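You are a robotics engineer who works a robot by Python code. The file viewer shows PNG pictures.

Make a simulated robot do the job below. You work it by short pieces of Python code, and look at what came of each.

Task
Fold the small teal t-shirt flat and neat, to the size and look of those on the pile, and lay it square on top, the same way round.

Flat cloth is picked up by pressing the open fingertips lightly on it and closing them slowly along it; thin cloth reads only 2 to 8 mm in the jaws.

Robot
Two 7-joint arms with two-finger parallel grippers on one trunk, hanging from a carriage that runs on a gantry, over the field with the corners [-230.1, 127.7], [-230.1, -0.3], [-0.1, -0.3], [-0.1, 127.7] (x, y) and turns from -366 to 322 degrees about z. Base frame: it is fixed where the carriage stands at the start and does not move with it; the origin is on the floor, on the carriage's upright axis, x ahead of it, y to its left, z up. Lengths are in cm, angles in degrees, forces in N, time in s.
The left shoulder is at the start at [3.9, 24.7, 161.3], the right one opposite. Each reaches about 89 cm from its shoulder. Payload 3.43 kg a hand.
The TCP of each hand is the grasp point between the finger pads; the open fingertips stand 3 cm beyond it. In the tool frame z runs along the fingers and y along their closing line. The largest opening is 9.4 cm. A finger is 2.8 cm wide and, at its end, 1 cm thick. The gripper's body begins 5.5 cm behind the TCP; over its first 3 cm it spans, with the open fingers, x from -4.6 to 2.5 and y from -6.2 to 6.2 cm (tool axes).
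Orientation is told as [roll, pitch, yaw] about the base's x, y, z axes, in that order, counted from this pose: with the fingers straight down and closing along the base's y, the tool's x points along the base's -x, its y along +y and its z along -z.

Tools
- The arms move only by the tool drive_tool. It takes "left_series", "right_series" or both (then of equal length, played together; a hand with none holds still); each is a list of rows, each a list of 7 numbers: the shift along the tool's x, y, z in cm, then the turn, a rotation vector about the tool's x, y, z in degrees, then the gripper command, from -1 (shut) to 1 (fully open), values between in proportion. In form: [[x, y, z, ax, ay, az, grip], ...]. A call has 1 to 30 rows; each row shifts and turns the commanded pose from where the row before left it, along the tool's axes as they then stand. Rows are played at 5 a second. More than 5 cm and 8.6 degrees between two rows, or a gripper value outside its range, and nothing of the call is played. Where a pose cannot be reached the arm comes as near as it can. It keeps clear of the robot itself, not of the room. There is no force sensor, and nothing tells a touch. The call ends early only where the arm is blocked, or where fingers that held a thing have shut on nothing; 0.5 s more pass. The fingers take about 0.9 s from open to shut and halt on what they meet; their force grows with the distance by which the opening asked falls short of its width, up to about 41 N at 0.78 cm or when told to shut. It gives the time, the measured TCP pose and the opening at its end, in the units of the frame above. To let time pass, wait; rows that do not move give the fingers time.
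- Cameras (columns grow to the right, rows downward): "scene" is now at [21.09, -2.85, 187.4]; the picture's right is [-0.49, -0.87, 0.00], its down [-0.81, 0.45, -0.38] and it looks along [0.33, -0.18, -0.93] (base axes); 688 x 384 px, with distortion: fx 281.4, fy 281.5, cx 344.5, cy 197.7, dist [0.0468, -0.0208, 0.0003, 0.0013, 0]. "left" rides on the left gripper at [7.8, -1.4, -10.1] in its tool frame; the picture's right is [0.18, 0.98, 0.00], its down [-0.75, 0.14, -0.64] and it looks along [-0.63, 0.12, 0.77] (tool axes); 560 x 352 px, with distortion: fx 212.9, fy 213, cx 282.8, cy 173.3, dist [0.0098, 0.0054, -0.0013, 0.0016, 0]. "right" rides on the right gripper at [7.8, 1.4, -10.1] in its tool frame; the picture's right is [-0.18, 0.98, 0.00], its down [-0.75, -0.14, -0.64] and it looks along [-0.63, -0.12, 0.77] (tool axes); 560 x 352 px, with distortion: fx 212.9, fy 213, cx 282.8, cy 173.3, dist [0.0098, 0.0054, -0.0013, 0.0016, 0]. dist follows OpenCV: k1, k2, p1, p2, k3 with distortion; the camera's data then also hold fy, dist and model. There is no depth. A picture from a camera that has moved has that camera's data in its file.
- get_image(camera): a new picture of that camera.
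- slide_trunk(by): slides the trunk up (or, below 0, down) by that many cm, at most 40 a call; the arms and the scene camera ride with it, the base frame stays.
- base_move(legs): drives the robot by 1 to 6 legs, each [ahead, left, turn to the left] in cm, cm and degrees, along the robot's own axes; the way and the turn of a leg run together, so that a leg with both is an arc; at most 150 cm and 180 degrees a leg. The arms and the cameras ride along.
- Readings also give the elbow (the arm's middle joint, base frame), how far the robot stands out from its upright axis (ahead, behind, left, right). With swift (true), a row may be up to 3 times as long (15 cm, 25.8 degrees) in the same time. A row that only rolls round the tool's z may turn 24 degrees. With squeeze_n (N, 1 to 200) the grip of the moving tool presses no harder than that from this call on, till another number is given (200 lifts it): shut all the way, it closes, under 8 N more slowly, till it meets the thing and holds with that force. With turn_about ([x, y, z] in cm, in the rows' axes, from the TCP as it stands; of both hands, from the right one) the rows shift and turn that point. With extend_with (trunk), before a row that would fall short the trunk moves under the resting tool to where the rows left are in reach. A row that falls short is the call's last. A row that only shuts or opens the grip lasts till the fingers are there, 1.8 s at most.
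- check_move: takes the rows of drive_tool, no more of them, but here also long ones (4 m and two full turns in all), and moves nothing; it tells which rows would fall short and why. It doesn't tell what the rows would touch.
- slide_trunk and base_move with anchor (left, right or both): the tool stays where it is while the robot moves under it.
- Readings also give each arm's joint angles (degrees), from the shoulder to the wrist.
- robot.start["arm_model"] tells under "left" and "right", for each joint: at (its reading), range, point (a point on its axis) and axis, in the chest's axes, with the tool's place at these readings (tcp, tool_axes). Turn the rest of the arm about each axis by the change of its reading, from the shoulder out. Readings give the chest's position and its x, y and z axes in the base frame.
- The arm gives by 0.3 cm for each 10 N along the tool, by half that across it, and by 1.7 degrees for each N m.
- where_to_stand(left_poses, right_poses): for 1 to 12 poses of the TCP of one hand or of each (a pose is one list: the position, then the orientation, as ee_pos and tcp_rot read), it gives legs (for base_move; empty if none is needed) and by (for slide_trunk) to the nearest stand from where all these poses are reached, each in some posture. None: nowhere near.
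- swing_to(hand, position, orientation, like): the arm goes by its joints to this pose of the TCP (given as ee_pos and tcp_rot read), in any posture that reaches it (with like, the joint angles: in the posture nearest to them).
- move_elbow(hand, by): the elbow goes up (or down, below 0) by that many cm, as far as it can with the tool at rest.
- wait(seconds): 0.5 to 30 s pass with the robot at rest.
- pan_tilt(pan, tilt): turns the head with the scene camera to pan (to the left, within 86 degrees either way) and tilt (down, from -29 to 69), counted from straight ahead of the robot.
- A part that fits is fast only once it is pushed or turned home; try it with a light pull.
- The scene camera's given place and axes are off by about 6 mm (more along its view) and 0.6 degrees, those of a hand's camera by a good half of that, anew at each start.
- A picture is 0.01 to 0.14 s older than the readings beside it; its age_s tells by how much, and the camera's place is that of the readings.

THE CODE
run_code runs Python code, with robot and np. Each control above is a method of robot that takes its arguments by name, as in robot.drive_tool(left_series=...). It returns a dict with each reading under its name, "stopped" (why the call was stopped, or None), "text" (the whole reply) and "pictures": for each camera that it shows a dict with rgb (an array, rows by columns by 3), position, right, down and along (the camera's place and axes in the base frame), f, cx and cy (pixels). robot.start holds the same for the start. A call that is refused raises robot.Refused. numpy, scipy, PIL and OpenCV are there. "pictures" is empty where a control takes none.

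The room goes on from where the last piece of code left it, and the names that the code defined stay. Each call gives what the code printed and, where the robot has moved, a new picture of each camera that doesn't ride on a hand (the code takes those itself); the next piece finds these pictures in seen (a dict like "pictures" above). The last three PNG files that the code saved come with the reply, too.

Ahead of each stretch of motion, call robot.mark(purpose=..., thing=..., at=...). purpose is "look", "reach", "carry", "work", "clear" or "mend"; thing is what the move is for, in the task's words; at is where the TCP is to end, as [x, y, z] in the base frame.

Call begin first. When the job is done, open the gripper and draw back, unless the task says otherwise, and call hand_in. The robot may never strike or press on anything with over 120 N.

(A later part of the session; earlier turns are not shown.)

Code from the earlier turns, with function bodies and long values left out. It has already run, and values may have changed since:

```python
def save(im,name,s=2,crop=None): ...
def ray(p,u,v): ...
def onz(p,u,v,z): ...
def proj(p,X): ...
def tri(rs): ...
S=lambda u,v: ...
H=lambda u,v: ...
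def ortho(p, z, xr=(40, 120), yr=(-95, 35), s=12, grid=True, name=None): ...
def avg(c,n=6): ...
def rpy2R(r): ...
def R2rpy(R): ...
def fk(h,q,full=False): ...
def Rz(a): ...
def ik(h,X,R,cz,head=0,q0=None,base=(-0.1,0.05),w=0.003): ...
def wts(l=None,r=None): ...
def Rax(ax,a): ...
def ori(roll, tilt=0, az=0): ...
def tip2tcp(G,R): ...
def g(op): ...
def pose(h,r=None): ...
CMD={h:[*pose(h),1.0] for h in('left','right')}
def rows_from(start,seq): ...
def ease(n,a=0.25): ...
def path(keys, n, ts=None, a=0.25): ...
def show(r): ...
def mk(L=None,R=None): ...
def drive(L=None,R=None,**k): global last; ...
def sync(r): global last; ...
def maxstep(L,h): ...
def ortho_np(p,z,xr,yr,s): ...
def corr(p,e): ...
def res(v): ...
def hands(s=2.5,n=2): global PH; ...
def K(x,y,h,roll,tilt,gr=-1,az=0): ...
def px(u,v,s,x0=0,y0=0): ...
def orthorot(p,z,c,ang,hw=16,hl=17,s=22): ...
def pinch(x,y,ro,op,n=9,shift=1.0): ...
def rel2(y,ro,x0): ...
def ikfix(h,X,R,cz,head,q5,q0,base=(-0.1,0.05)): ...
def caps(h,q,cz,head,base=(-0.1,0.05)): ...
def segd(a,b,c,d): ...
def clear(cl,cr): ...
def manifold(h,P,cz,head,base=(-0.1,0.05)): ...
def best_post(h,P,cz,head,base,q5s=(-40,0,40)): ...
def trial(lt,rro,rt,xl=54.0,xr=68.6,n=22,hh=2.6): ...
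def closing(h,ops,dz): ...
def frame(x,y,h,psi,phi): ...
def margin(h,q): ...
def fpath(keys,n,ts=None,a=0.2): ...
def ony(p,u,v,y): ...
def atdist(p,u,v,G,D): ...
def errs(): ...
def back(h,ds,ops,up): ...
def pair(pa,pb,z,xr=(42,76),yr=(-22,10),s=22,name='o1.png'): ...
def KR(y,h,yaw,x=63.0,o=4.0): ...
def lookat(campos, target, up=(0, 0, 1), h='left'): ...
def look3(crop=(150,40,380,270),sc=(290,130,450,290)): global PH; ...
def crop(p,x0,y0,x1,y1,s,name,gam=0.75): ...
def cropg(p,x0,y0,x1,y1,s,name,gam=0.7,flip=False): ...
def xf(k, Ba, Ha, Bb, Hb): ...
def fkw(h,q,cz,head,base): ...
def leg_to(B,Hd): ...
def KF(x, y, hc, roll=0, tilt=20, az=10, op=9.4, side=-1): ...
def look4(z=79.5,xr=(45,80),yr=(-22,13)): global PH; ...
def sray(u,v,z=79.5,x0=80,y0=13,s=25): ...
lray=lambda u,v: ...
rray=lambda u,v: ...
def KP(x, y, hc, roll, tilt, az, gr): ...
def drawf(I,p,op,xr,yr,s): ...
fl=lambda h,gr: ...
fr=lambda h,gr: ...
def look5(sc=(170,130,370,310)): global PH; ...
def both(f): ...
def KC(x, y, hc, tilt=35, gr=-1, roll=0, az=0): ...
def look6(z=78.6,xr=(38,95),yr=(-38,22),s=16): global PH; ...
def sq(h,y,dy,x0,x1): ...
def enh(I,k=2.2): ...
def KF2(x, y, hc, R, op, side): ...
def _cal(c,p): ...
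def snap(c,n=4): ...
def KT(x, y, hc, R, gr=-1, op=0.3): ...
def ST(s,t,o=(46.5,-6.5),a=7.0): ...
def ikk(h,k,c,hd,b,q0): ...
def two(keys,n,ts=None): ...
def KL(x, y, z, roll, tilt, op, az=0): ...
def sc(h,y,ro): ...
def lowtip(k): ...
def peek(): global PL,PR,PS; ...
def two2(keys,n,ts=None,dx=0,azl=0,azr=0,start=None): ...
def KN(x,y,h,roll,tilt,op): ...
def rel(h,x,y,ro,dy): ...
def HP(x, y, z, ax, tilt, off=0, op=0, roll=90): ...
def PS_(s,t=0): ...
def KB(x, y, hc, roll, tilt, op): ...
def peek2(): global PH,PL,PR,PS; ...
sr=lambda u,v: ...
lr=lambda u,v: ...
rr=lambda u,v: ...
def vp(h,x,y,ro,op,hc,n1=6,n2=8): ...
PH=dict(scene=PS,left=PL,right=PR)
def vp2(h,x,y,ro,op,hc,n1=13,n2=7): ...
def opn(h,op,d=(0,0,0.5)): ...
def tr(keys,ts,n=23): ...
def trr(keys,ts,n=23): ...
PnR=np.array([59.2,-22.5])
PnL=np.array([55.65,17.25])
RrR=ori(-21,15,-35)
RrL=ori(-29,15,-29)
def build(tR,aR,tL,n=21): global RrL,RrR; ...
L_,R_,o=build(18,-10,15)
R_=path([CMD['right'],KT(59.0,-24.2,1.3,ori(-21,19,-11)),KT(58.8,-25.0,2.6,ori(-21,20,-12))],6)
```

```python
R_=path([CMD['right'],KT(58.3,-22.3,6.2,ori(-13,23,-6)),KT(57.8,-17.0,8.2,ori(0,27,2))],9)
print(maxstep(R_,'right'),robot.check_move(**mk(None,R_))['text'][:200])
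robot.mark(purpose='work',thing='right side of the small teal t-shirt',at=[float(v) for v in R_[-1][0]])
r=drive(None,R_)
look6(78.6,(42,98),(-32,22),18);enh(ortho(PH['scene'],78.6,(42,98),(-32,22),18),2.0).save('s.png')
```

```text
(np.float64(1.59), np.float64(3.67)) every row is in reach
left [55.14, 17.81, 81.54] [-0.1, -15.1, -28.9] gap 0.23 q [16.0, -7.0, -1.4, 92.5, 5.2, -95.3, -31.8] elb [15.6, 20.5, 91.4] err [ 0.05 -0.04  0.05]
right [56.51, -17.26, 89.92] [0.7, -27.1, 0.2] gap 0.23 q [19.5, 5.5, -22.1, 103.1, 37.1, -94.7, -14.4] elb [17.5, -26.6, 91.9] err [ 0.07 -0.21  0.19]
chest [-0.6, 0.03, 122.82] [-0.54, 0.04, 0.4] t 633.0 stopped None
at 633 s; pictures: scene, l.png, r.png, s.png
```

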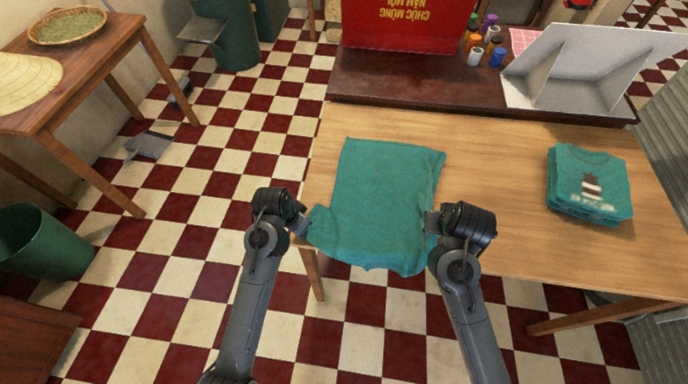

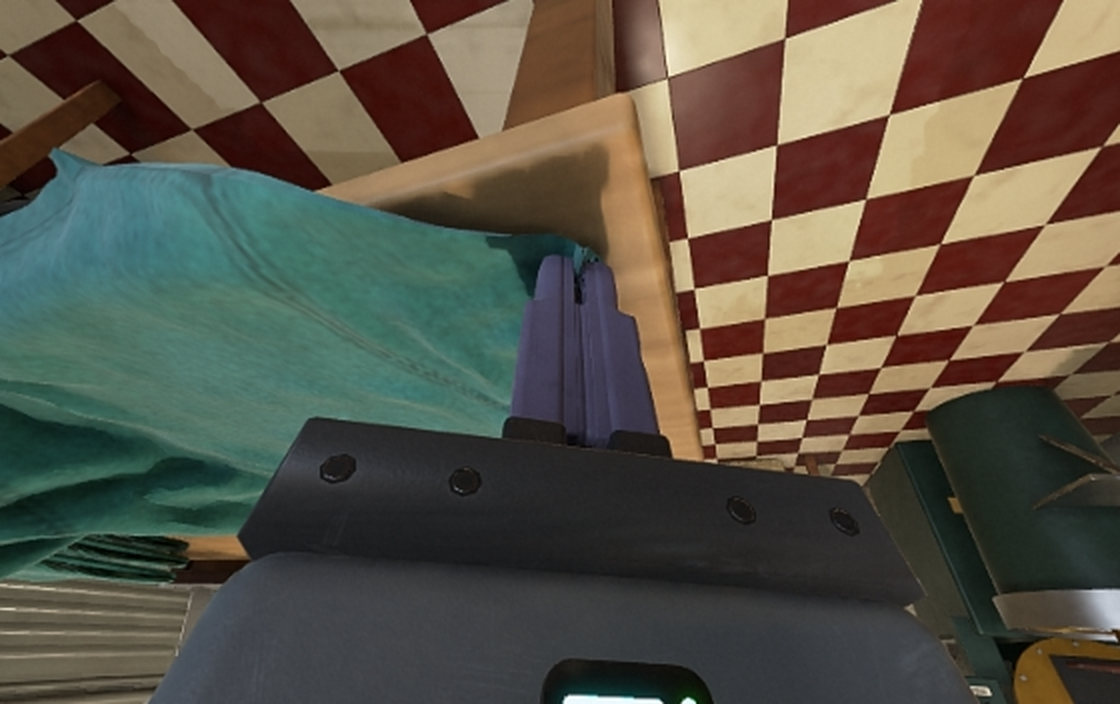

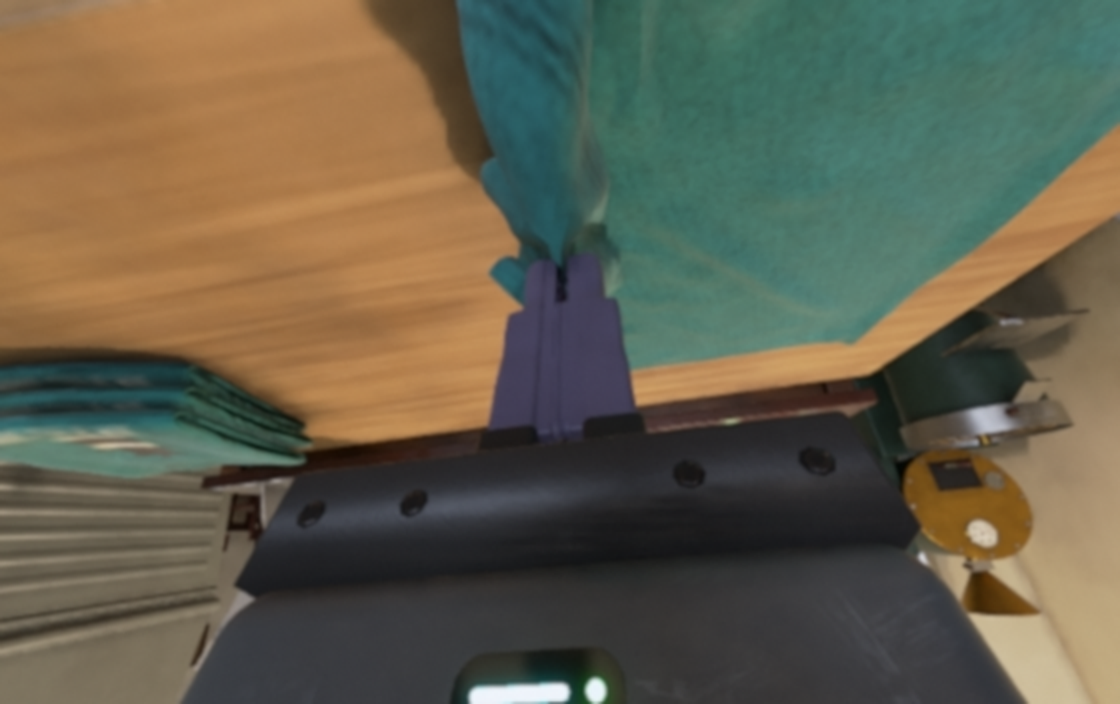

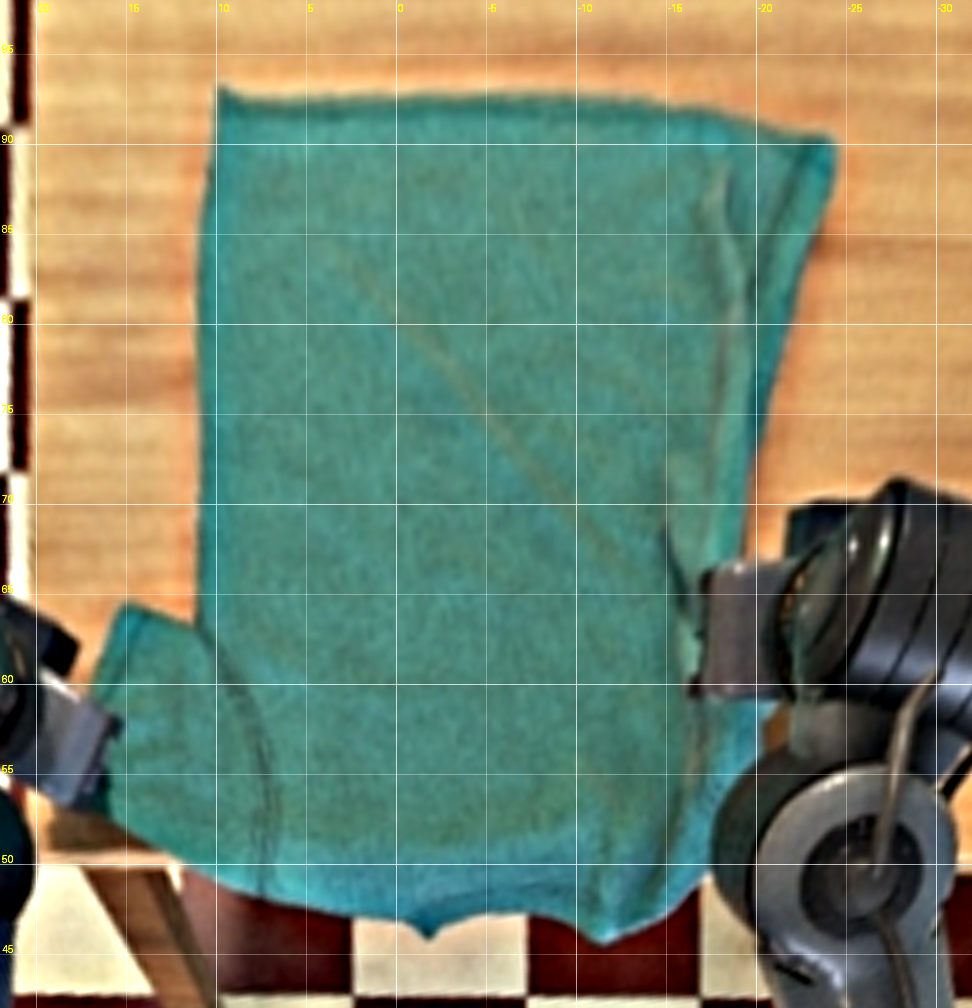

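```python
R_=path([CMD['right'],KT(57.8,-12.0,6.0,ori(11,29,8)),KT(58.0,-9.0,1.6,ori(20,29,14))],9)
print(maxstep(R_,'right'),robot.check_move(**mk(None,R_))['text'][:200])
robot.mark(purpose='work',thing='right side of the small teal t-shirt',at=[float(v) for v in R_[-1][0]])
r=drive(None,R_)
look6(78.6,(42,98),(-32,22),18);enh(ortho(PH['scene'],78.6,(42,98),(-32,22),18),2.0).save('s.png')
```

```text
(np.float64(1.51), np.float64(2.99)) every row is in reach
left [55.16, 17.8, 81.55] [-0.1, -15.1, -28.9] gap 0.23 q [16.0, -7.0, -1.4, 92.5, 5.2, -95.2, -31.8] elb [15.6, 20.5, 91.4] err [ 0.07 -0.05  0.06]
right [56.68, -9.53, 83.37] [-3.5, -28.6, 21.2] gap 0.23 q [13.6, -6.3, -18.4, 95.2, 25.1, -80.4, -26.9] elb [14.3, -19.9, 90.9] err [ 0.09 -0.18  0.21]
chest [-0.59, 0.01, 122.82] [-0.54, 0.04, 0.4] t 635.7 stopped None
at 636 s; pictures: scene, l.png, r.png, s.png
```

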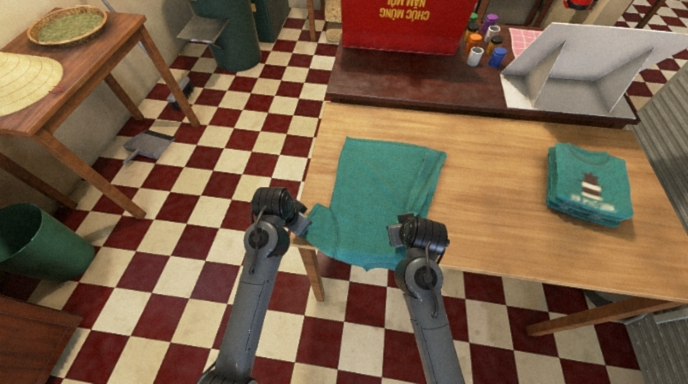

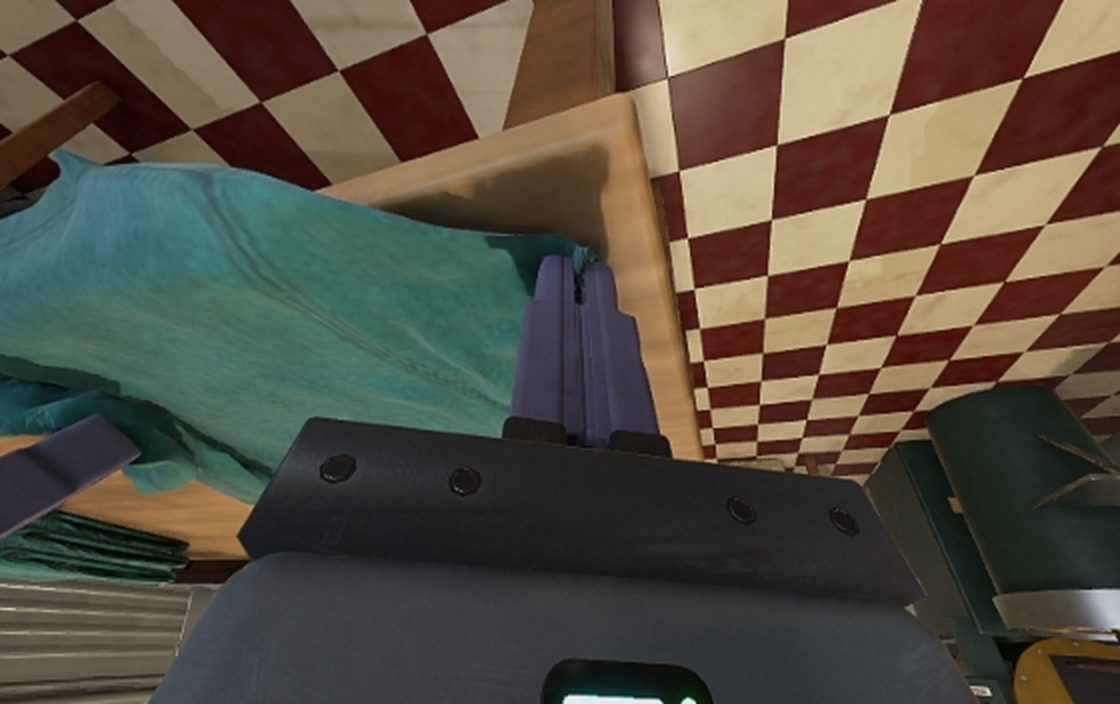

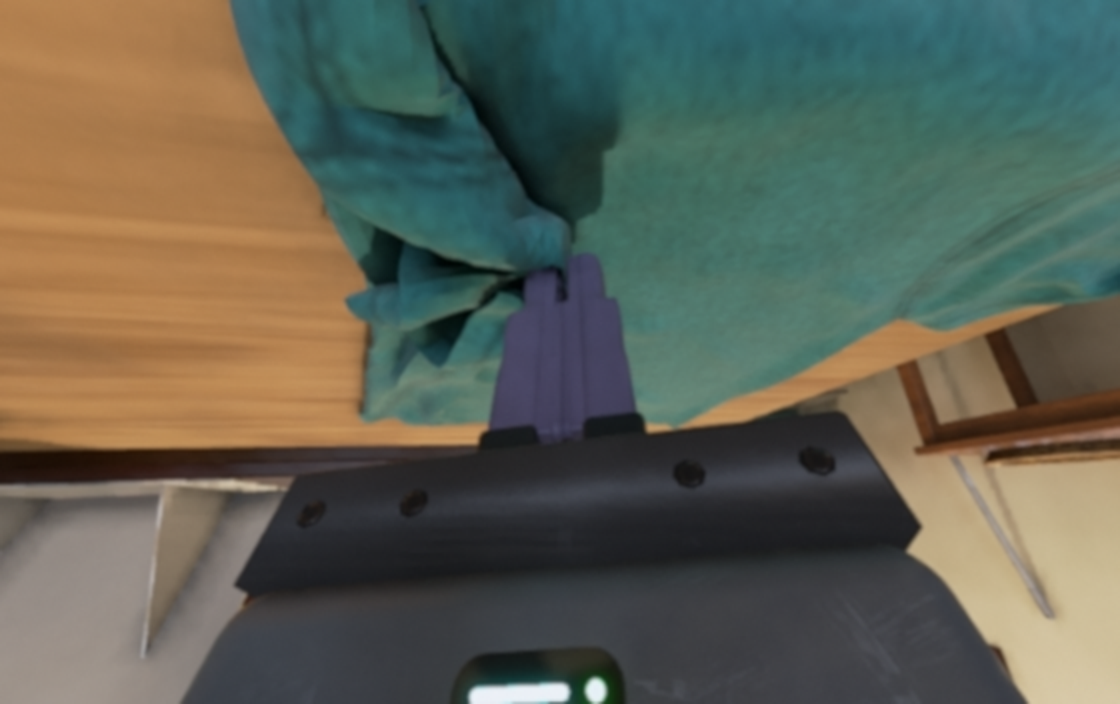

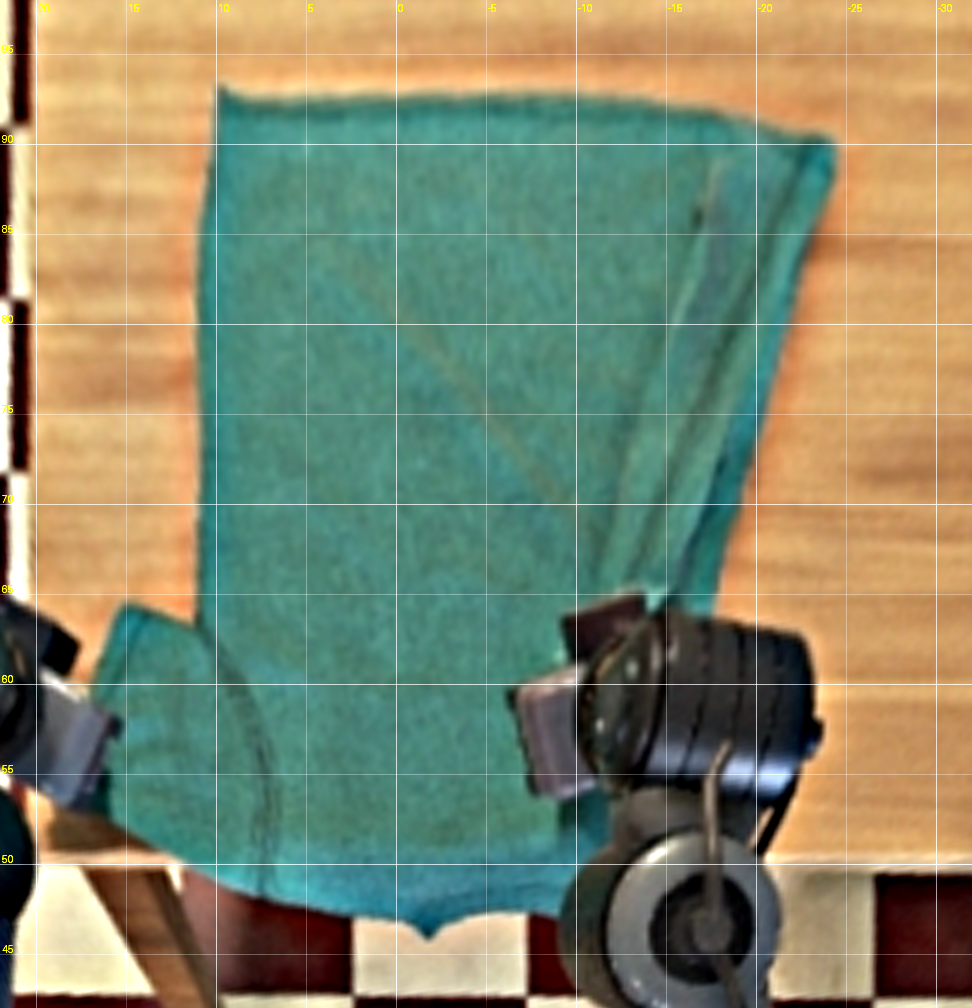

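```python
Rb=CMD['right'][1]
B=[KT(58.0,-9.0,1.6+0.15*i,Rb,g(o)) for i,o in enumerate((1.3,2.0,2.4,2.4),1)]
D=path([B[-1],KT(58.0,-9.6,5.0,ori(17,28,12),g(2.6)),KT(59.5,-14.0,8.5,ori(3,24,3),g(3.4))],7)
print(maxstep(B+D,'right'),robot.check_move(**mk(None,B+D))['text'][:200])
robot.mark(purpose='reach',thing='right cuff of the small teal t-shirt',at=[float(v) for v in D[-1][0]])
r=drive(None,B+D)
look6(78.6,(42,98),(-32,22),18);enh(ortho(PH['right'],79.3,(44,74),(-26,0),30),1.8).save('s.png')
```

```text
(np.float64(2.29), np.float64(4.94)) every row is in reach
left [55.14, 17.8, 81.54] [-0.1, -15.1, -28.9] gap 0.23 q [16.0, -7.0, -1.4, 92.5, 5.2, -95.2, -31.8] elb [15.6, 20.5, 91.4] err [ 0.05 -0.05  0.05]
right [58.36, -14.34, 90.24] [-0.1, -23.8, 3.3] gap 3.34 q [24.7, 2.8, -23.8, 96.5, 34.4, -97.0, -13.3] elb [20.3, -24.9, 93.2] err [ 0.08 -0.28  0.23]
chest [-0.59, 0.02, 122.82] [-0.54, 0.04, 0.4] t 638.2 stopped None
at 638 s; pictures: scene, l.png, r.png, s.png
```

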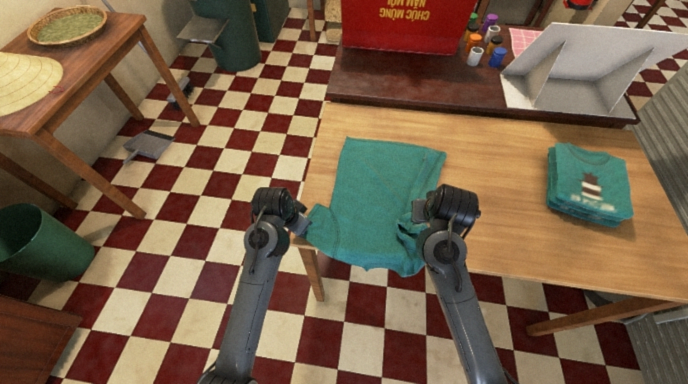

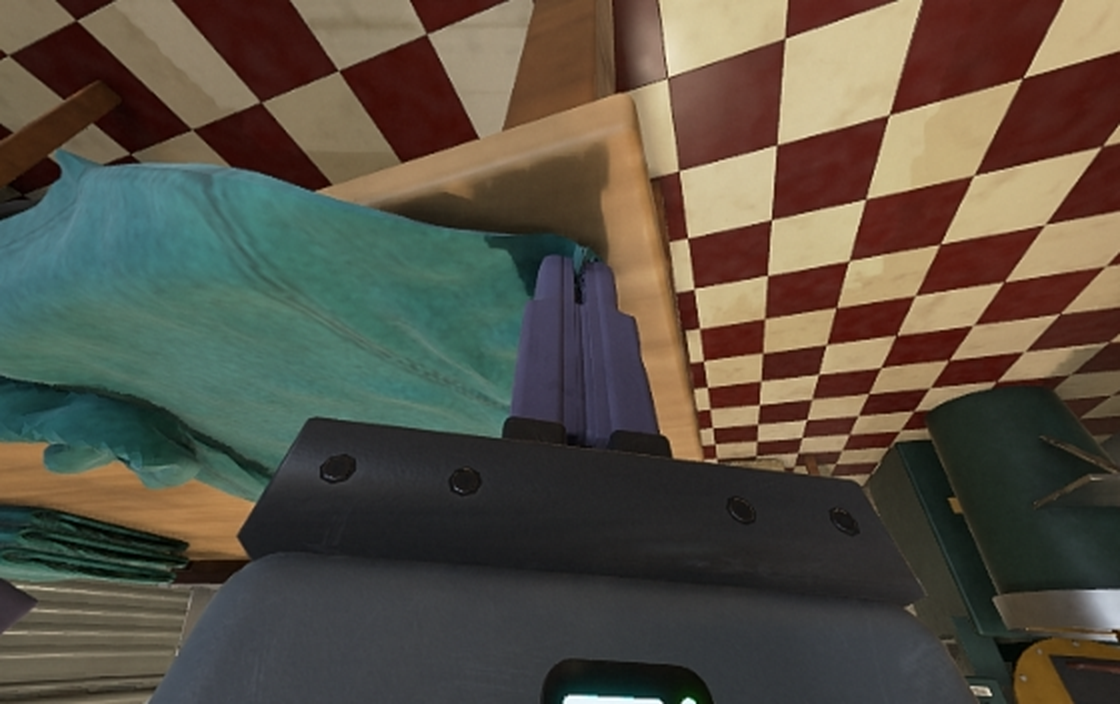

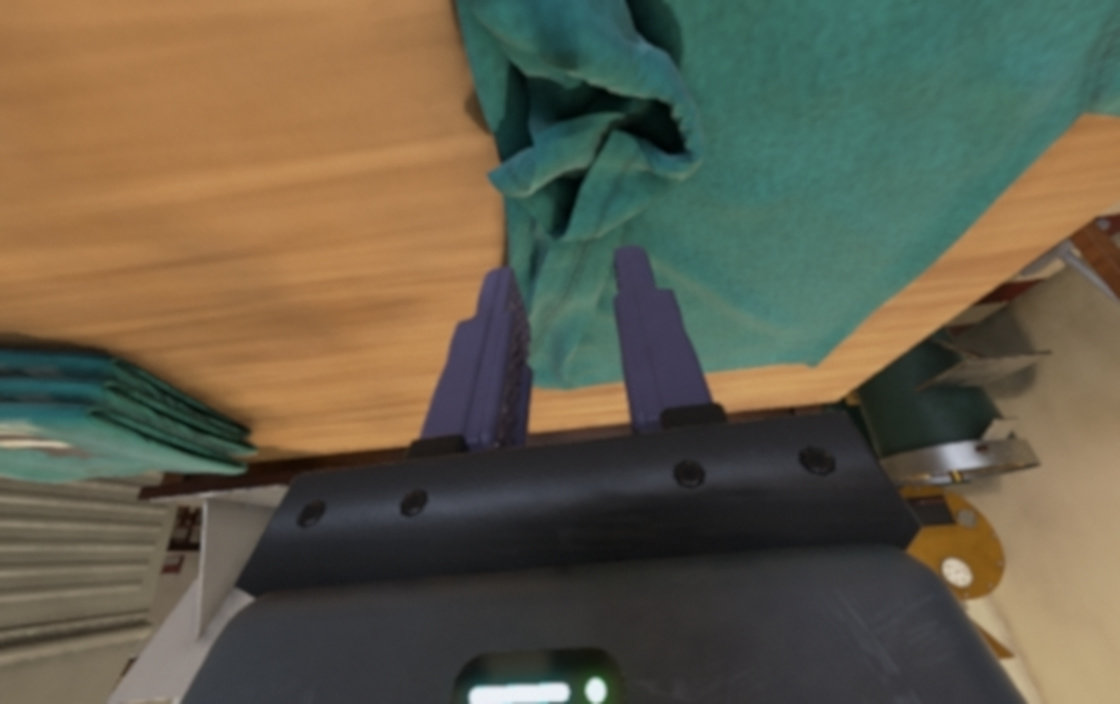

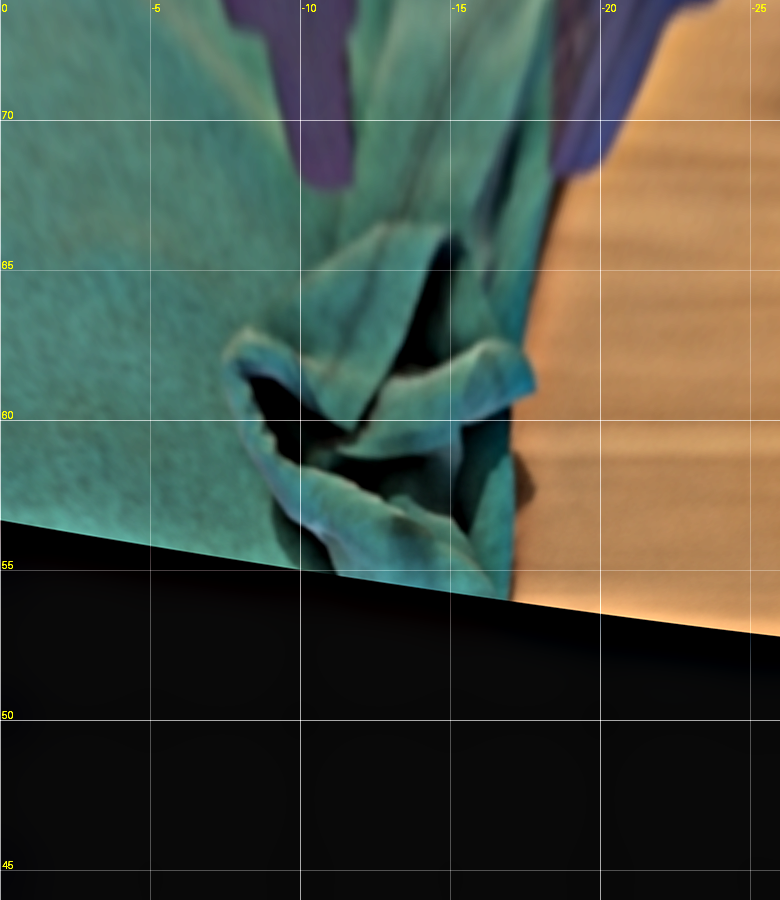

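```python
from PIL import Image
PR=snap('right',8);PL=snap('left',8);PSn=snap('scene',8)
def cz_(p,box,s,name,gm=0.7):
    a=np.asarray(p['rgb']).astype(float)[box[1]:box[3],box[0]:box[2]]
    a=(np.clip(a/255,0,1)**gm*255).astype(np.uint8)
    enh(Image.fromarray(a).resize((a.shape[1]*s,a.shape[0]*s),Image.BICUBIC),1.5).save(name)
cz_(PR,(215,0,375,135),7,'r.png');cz_(PL,(0,170,150,265),7,'l.png');cz_(PSn,(375,175,455,280),9,'s.png')
```

```text
at 638 s; pictures: r.png, l.png, s.png
```

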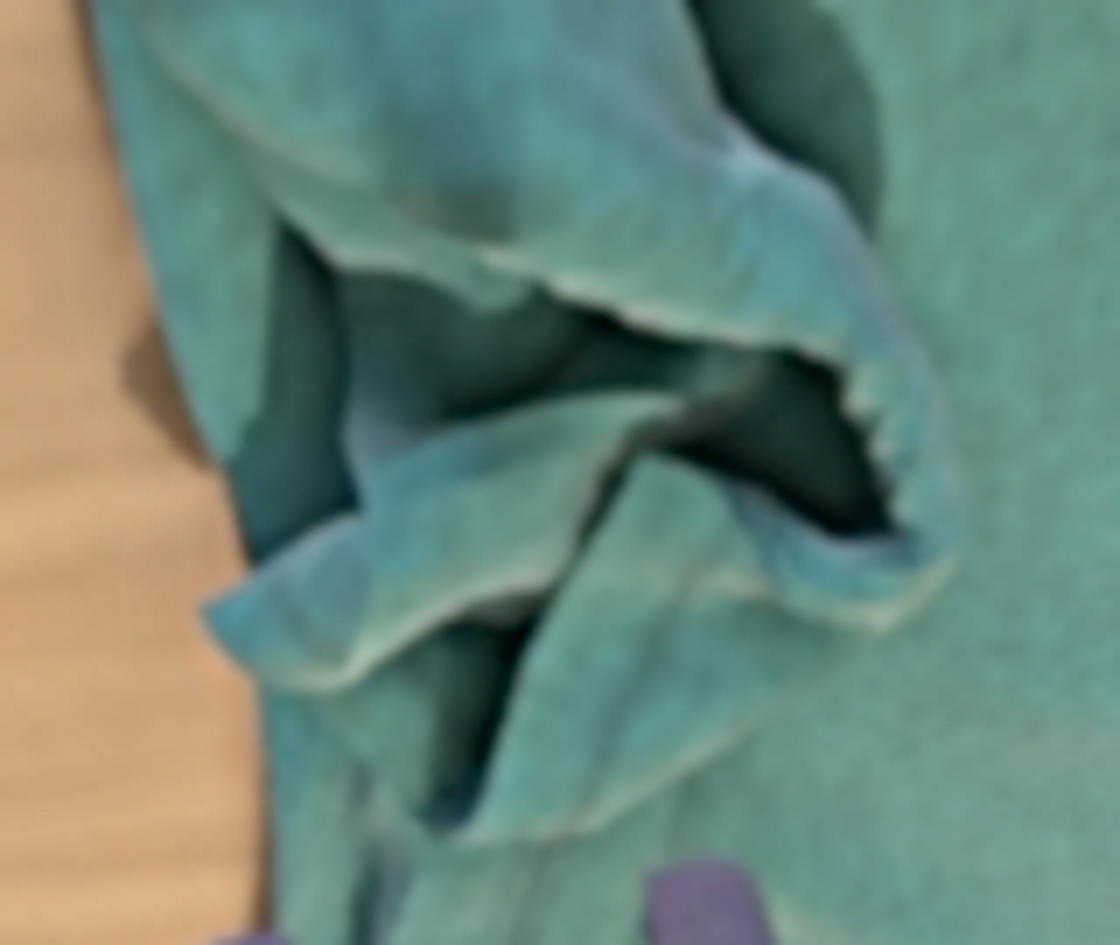

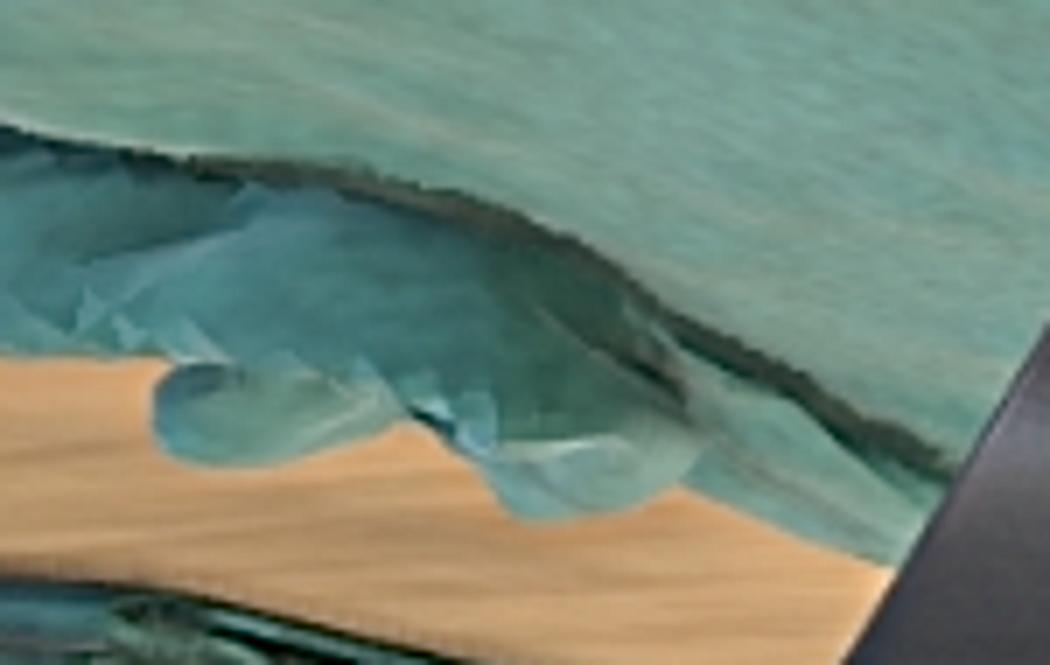

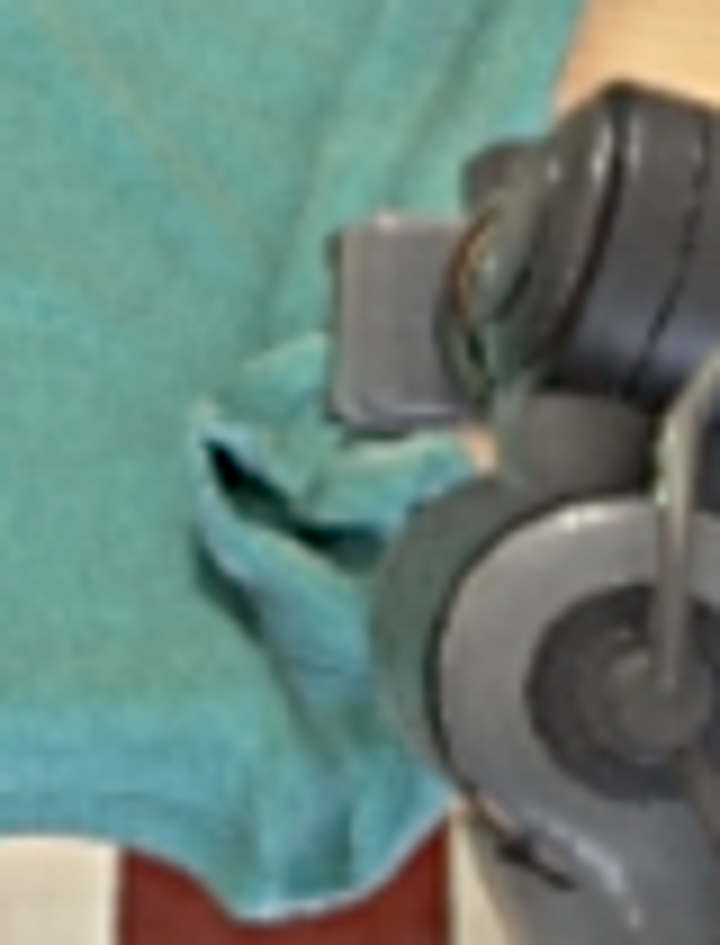

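```python
print(tri([ray(PR,244.3,87.9),ray(PL,24,229)]),tri([ray(PR,244.3,87.9),ray(PSn,427.8,225.6)]))
for nm,(u,v) in dict(tip=(205,615),mid=(320,685),m2=(450,605),root=(560,560),upedge=(360,510),up2=(560,400),low=(460,840),ridge=(950,560)).items():
    print(nm,[onz(PR,215+u/7,v/7,z)[:2].round(1).tolist() for z in (80,81,82,83)])
for nm,(u,v) in dict(a=(155,410),b=(230,465),c=(400,420),d=(540,520)).items():
    o,d=ray(PL,u/7,170+v/7);print(nm,[(o+d*(y-o[1])/d[1]).round(1).tolist() for y in(-17,-15,-13)])
```

```text
(array([ 59.46509292, -17.34661289,  80.98136911]), [0.2, 0.2]) (array([ 60.89238949, -17.6913046 ,  79.60352255]), [0.0, 0.0])
tip [[60.5, -17.6], [59.7, -17.3], [58.9, -17.1], [58.0, -16.9]]
mid [[62.0, -16.3], [61.1, -16.2], [60.1, -16.0], [59.2, -15.8]]
m2 [[61.0, -14.3], [60.1, -14.3], [59.2, -14.2], [58.3, -14.2]]
root [[60.5, -12.8], [59.7, -12.9], [58.8, -12.9], [58.0, -13.0]]
upedge [[59.3, -15.3], [58.6, -15.2], [57.8, -15.1], [57.0, -15.0]]
up2 [[58.3, -12.7], [57.6, -12.7], [56.9, -12.8], [56.2, -12.9]]
low [[65.6, -14.8], [64.5, -14.7], [63.3, -14.6], [62.1, -14.6]]
ridge [[61.4, -7.7], [60.5, -8.0], [59.6, -8.4], [58.7, -8.7]]
a [[59.0, -17.0, 80.9], [58.3, -15.0, 81.4], [57.6, -13.0, 81.8]]
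b [[60.3, -17.0, 81.5], [59.6, -15.0, 81.9], [58.8, -13.0, 82.3]]
c [[62.1, -17.0, 80.0], [61.2, -15.0, 80.5], [60.3, -13.0, 81.0]]
d [[65.1, -17.0, 81.0], [64.1, -15.0, 81.5], [63.0, -13.0, 81.9]]
at 638 s; pictures: none, as the robot has not moved
```

```python
Rt=ori(88,12,20)
R_=path([CMD['right'],KT(59.4,-16.4,4.8,Rt,g(3.8),3.8)],15)
print(maxstep(R_,'right'),robot.check_move(**mk(None,R_))['text'][:200])
robot.mark(purpose='reach',thing='right cuff of the small teal t-shirt',at=[59,-16.5,83])
r=drive(None,R_)
look6(78.6,(42,98),(-32,22),18);enh(ortho(PH['right'],81,(48,70),(-24,-4),40),1.8).save('s.png')
```

```text
(np.float64(0.35), np.float64(7.02)) every row is in reach
left [55.16, 17.8, 81.55] [-0.1, -15.1, -28.9] gap 0.23 q [16.0, -7.0, -1.4, 92.5, 5.2, -95.2, -31.8] elb [15.6, 20.5, 91.4] err [ 0.07 -0.05  0.06]
right [58.92, -16.83, 86.79] [-11.1, -4.2, 88.6] gap 3.65 q [25.9, -5.9, -2.1, 87.2, -6.5, -102.1, -77.7] elb [21.0, -20.9, 93.9] err [ 0.11 -0.22  0.19]
chest [-0.58, 0.02, 122.82] [-0.54, 0.03, 0.4] t 641.5 stopped None
at 642 s; pictures: scene, l.png, r.png, s.png
```

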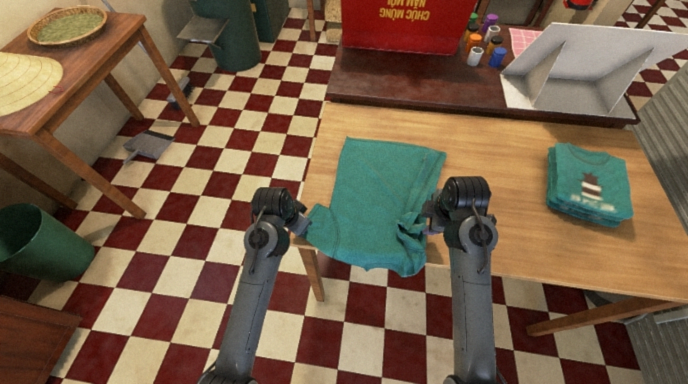

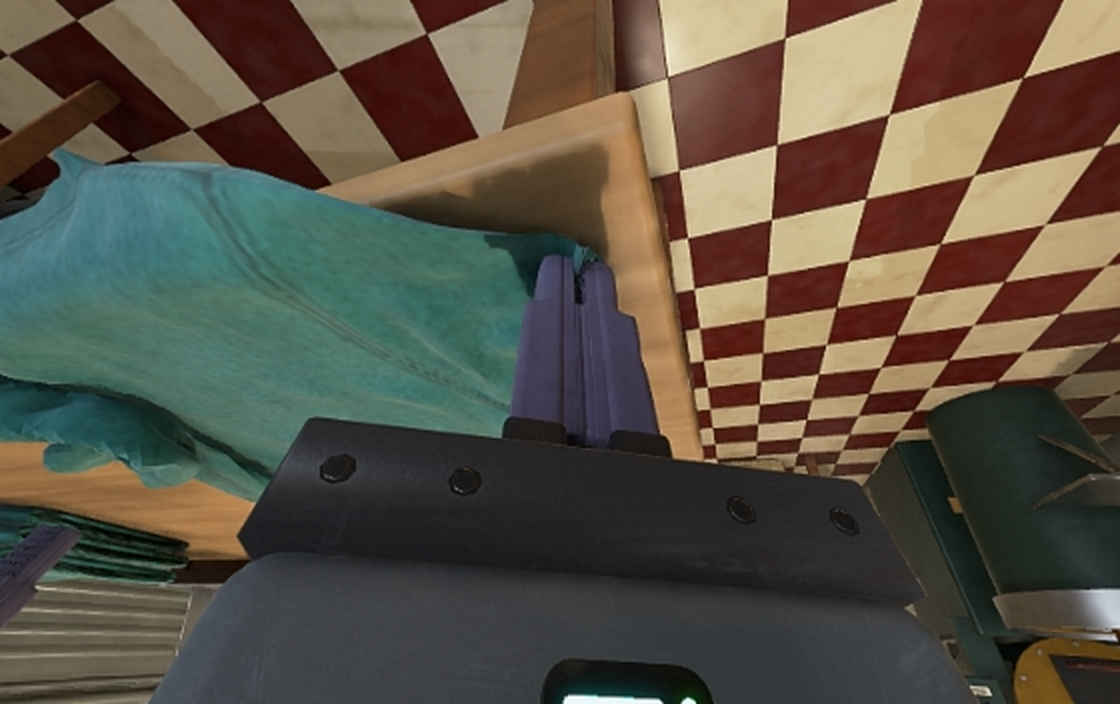

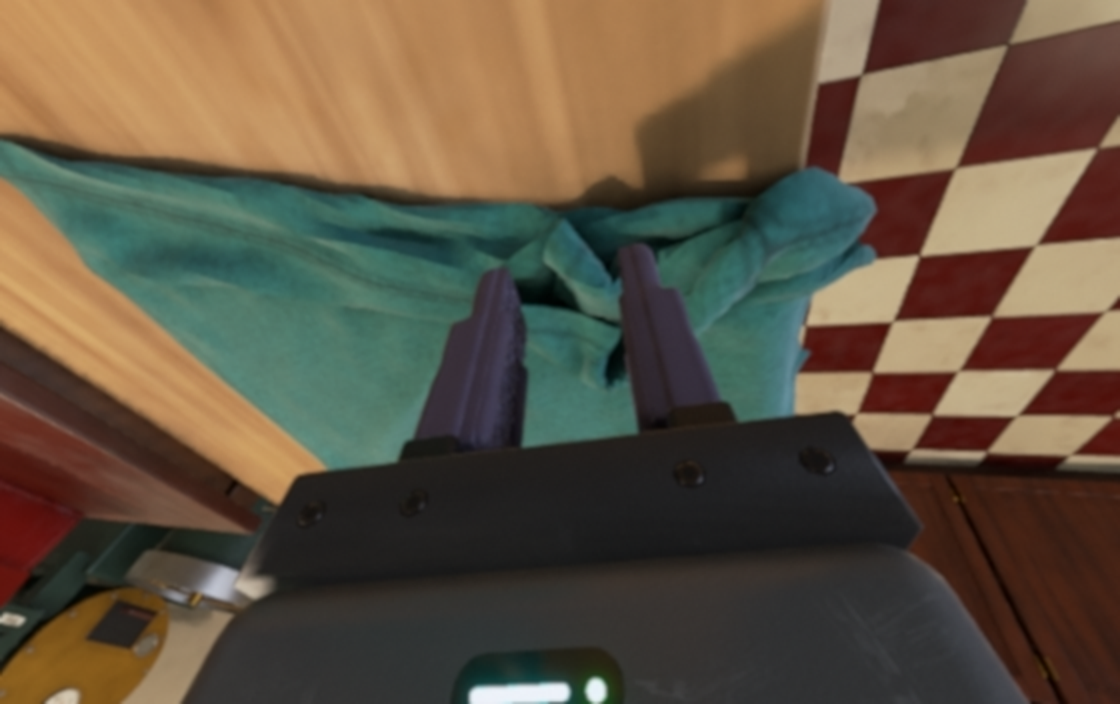

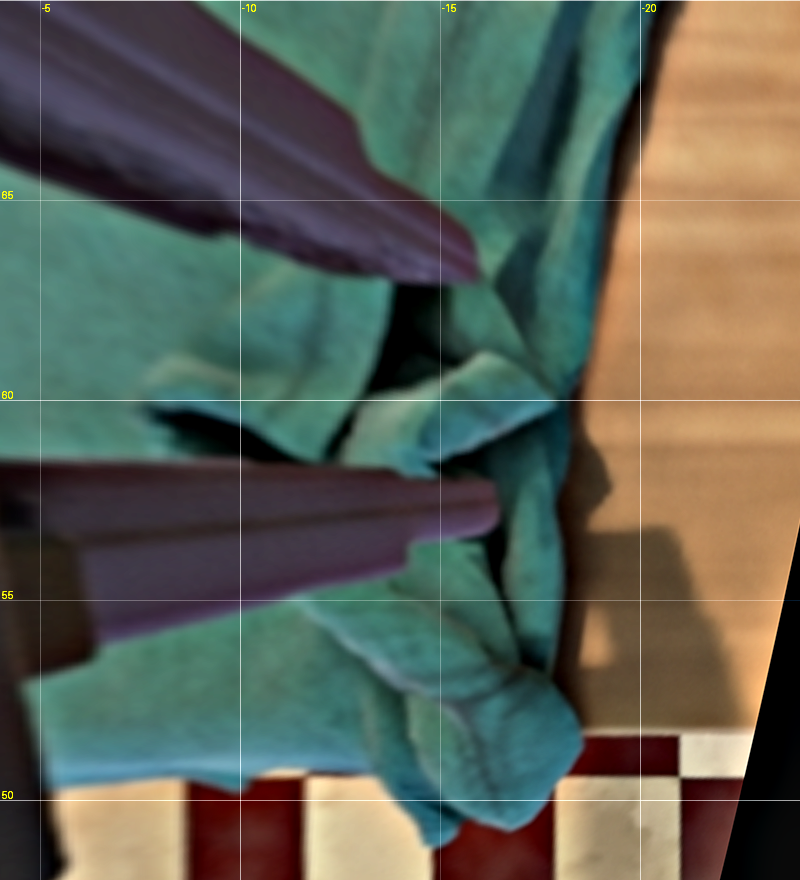

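```python
print(tri([ray(PR,244.3,87.9),ray(PH['right'],565/2,220/2)]))
Rt2=ori(96,10,25)
A=path([CMD['right'],KT(59.6,-15.9,1.55,Rt2,g(3.6),3.6)],5)
X=A[-1][0]
B=[(X+[0,0,-0.05*i],Rt2,gg) for i,gg in enumerate((g(2.6),g(1.5),-1,-1),1)]
D=path([B[-1],KT(58.6,-15.3,6.0,ori(97,12,20)),KT(57,-13.5,11.0,ori(98,14,15))],8)
print(maxstep(A+B+D,'right'),robot.check_move(**mk(None,A+B+D))['text'][:200])
robot.mark(purpose='reach',thing='right cuff of the small teal t-shirt',at=[float(v) for v in X])
r=drive(None,A+B)
if r['right_finger_gap']>0.08:
    robot.mark(purpose='work',thing='right sleeve of the small teal t-shirt',at=[float(v) for v in D[-1][0]])
    r=drive(None,D)
look6(78.6,(42,98),(-32,22),18);enh(ortho(PH['scene'],78.6,(42,98),(-32,22),18),2.0).save('s.png')
```

```text
(array([ 60.03357781, -17.49018083,  80.51807384]), [0.07, 0.07])
(np.float64(1.72), np.float64(2.03)) every row is in reach
left [55.15, 17.8, 81.55] [-0.1, -15.1, -28.9] gap 0.23 q [16.0, -7.0, -1.4, 92.5, 5.2, -95.2, -31.8] elb [15.6, 20.5, 91.4] err [ 0.06 -0.05  0.06]
right [59.27, -16.32, 83.22] [-9.5, -3.3, 96.3] gap 0.38 q [26.1, -6.2, -1.1, 81.2, -10.1, -98.3, -82.7] elb [21.1, -20.8, 94.0] err [ 0.14 -0.2   0.18]
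chest [-0.59, 0.02, 122.82] [-0.54, 0.04, 0.4] t 654.0 stopped None
left [55.13, 17.79, 81.53] [-0.1, -15.1, -28.9] gap 0.23 q [16.0, -7.0, -1.4, 92.4, 5.2, -95.1, -31.8] elb [15.6, 20.5, 91.4] err [ 0.04 -0.06  0.04]
right [56.34, -13.86, 92.64] [-14.0, -1.7, 98.2] gap 0.38 q [25.0, -6.6, -7.5, 97.8, -4.3, -109.5, -84.7] elb [20.5, -20.2, 93.8] err [ 0.04 -0.17  0.21]
chest [-0.61, 0.01, 122.9] [-0.54, 0.04, 0.4] t 656.0 stopped None
at 657 s; pictures: scene, l.png, r.png, s.png
```

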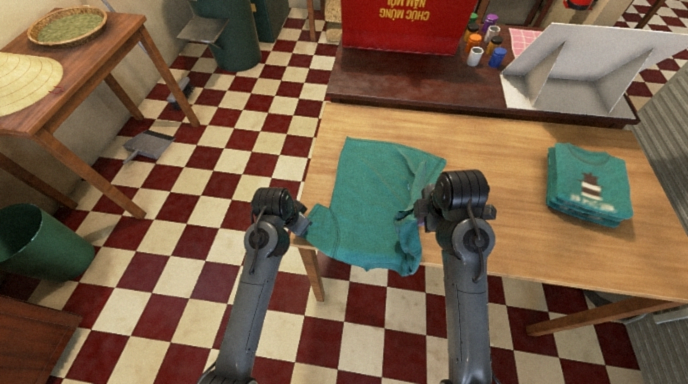

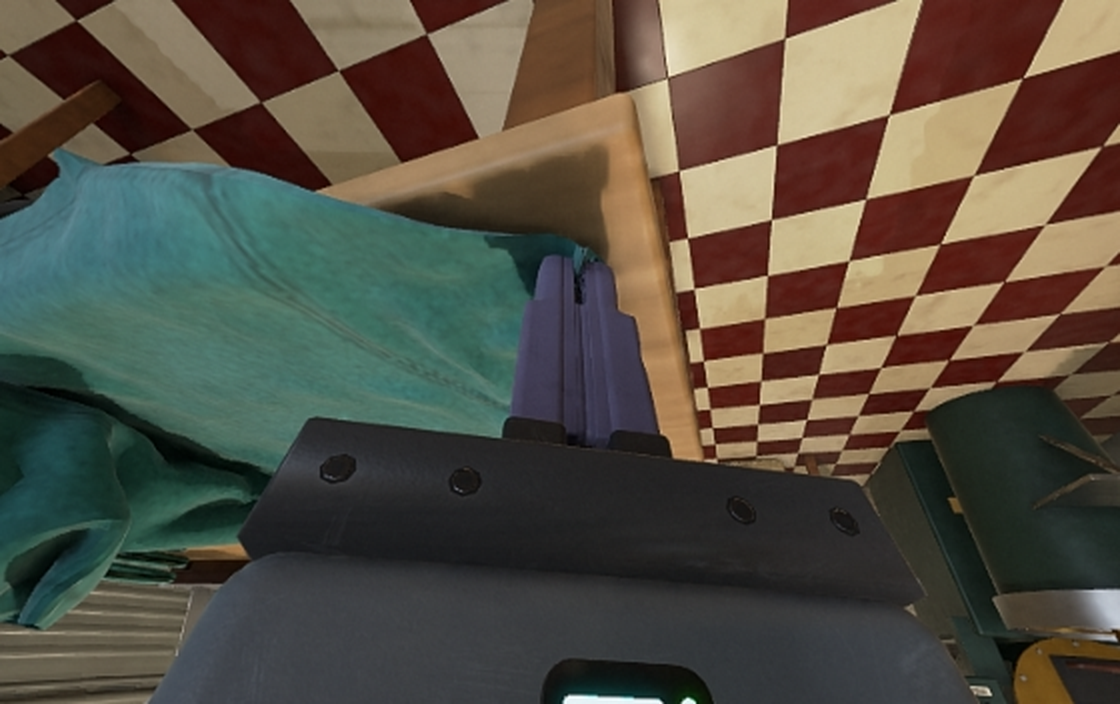

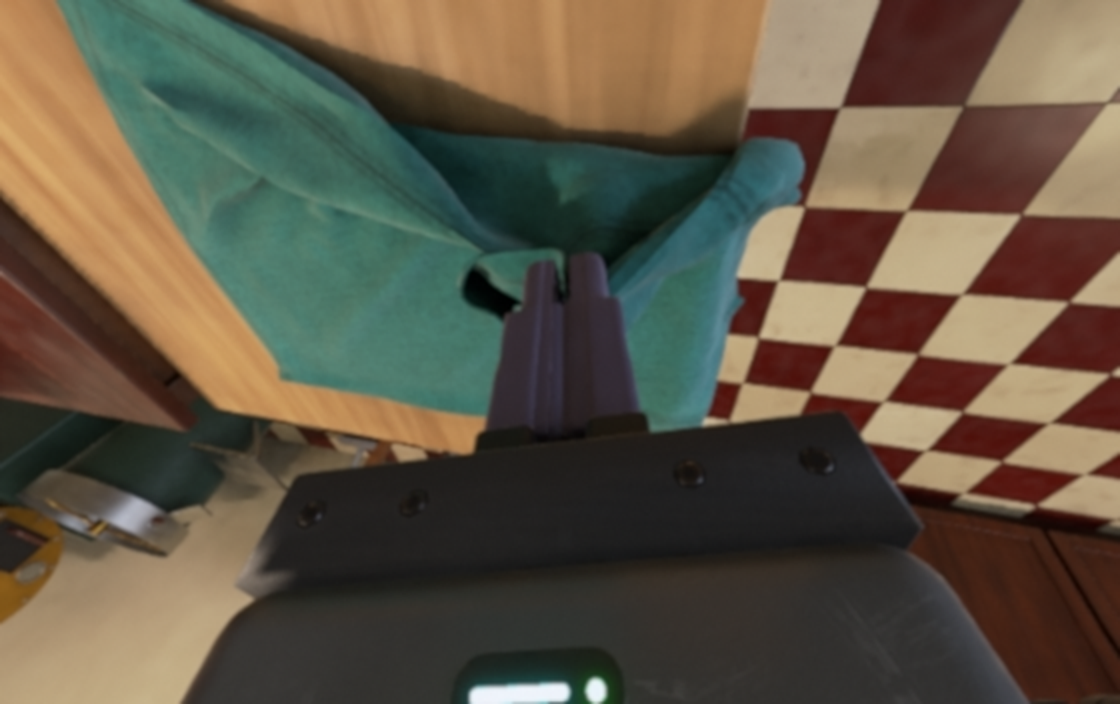

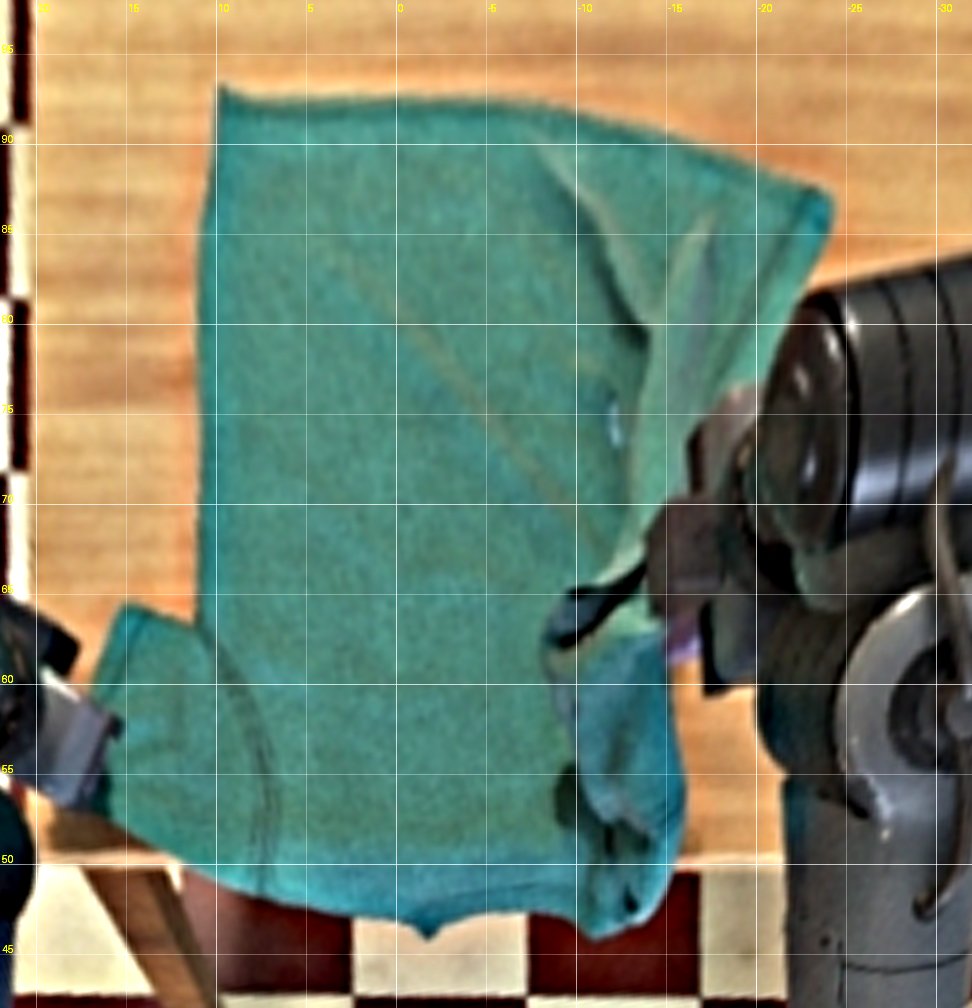

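```python
PR=snap('right',8);PL=snap('left',8);PSn=snap('scene',8)
cz_(PR,(190,50,420,200),5,'r.png');cz_(PL,(0,160,150,340),6,'l.png');cz_(PSn,(375,185,445,285),10,'s.png')
```

```text
at 657 s; pictures: r.png, l.png, s.png
```

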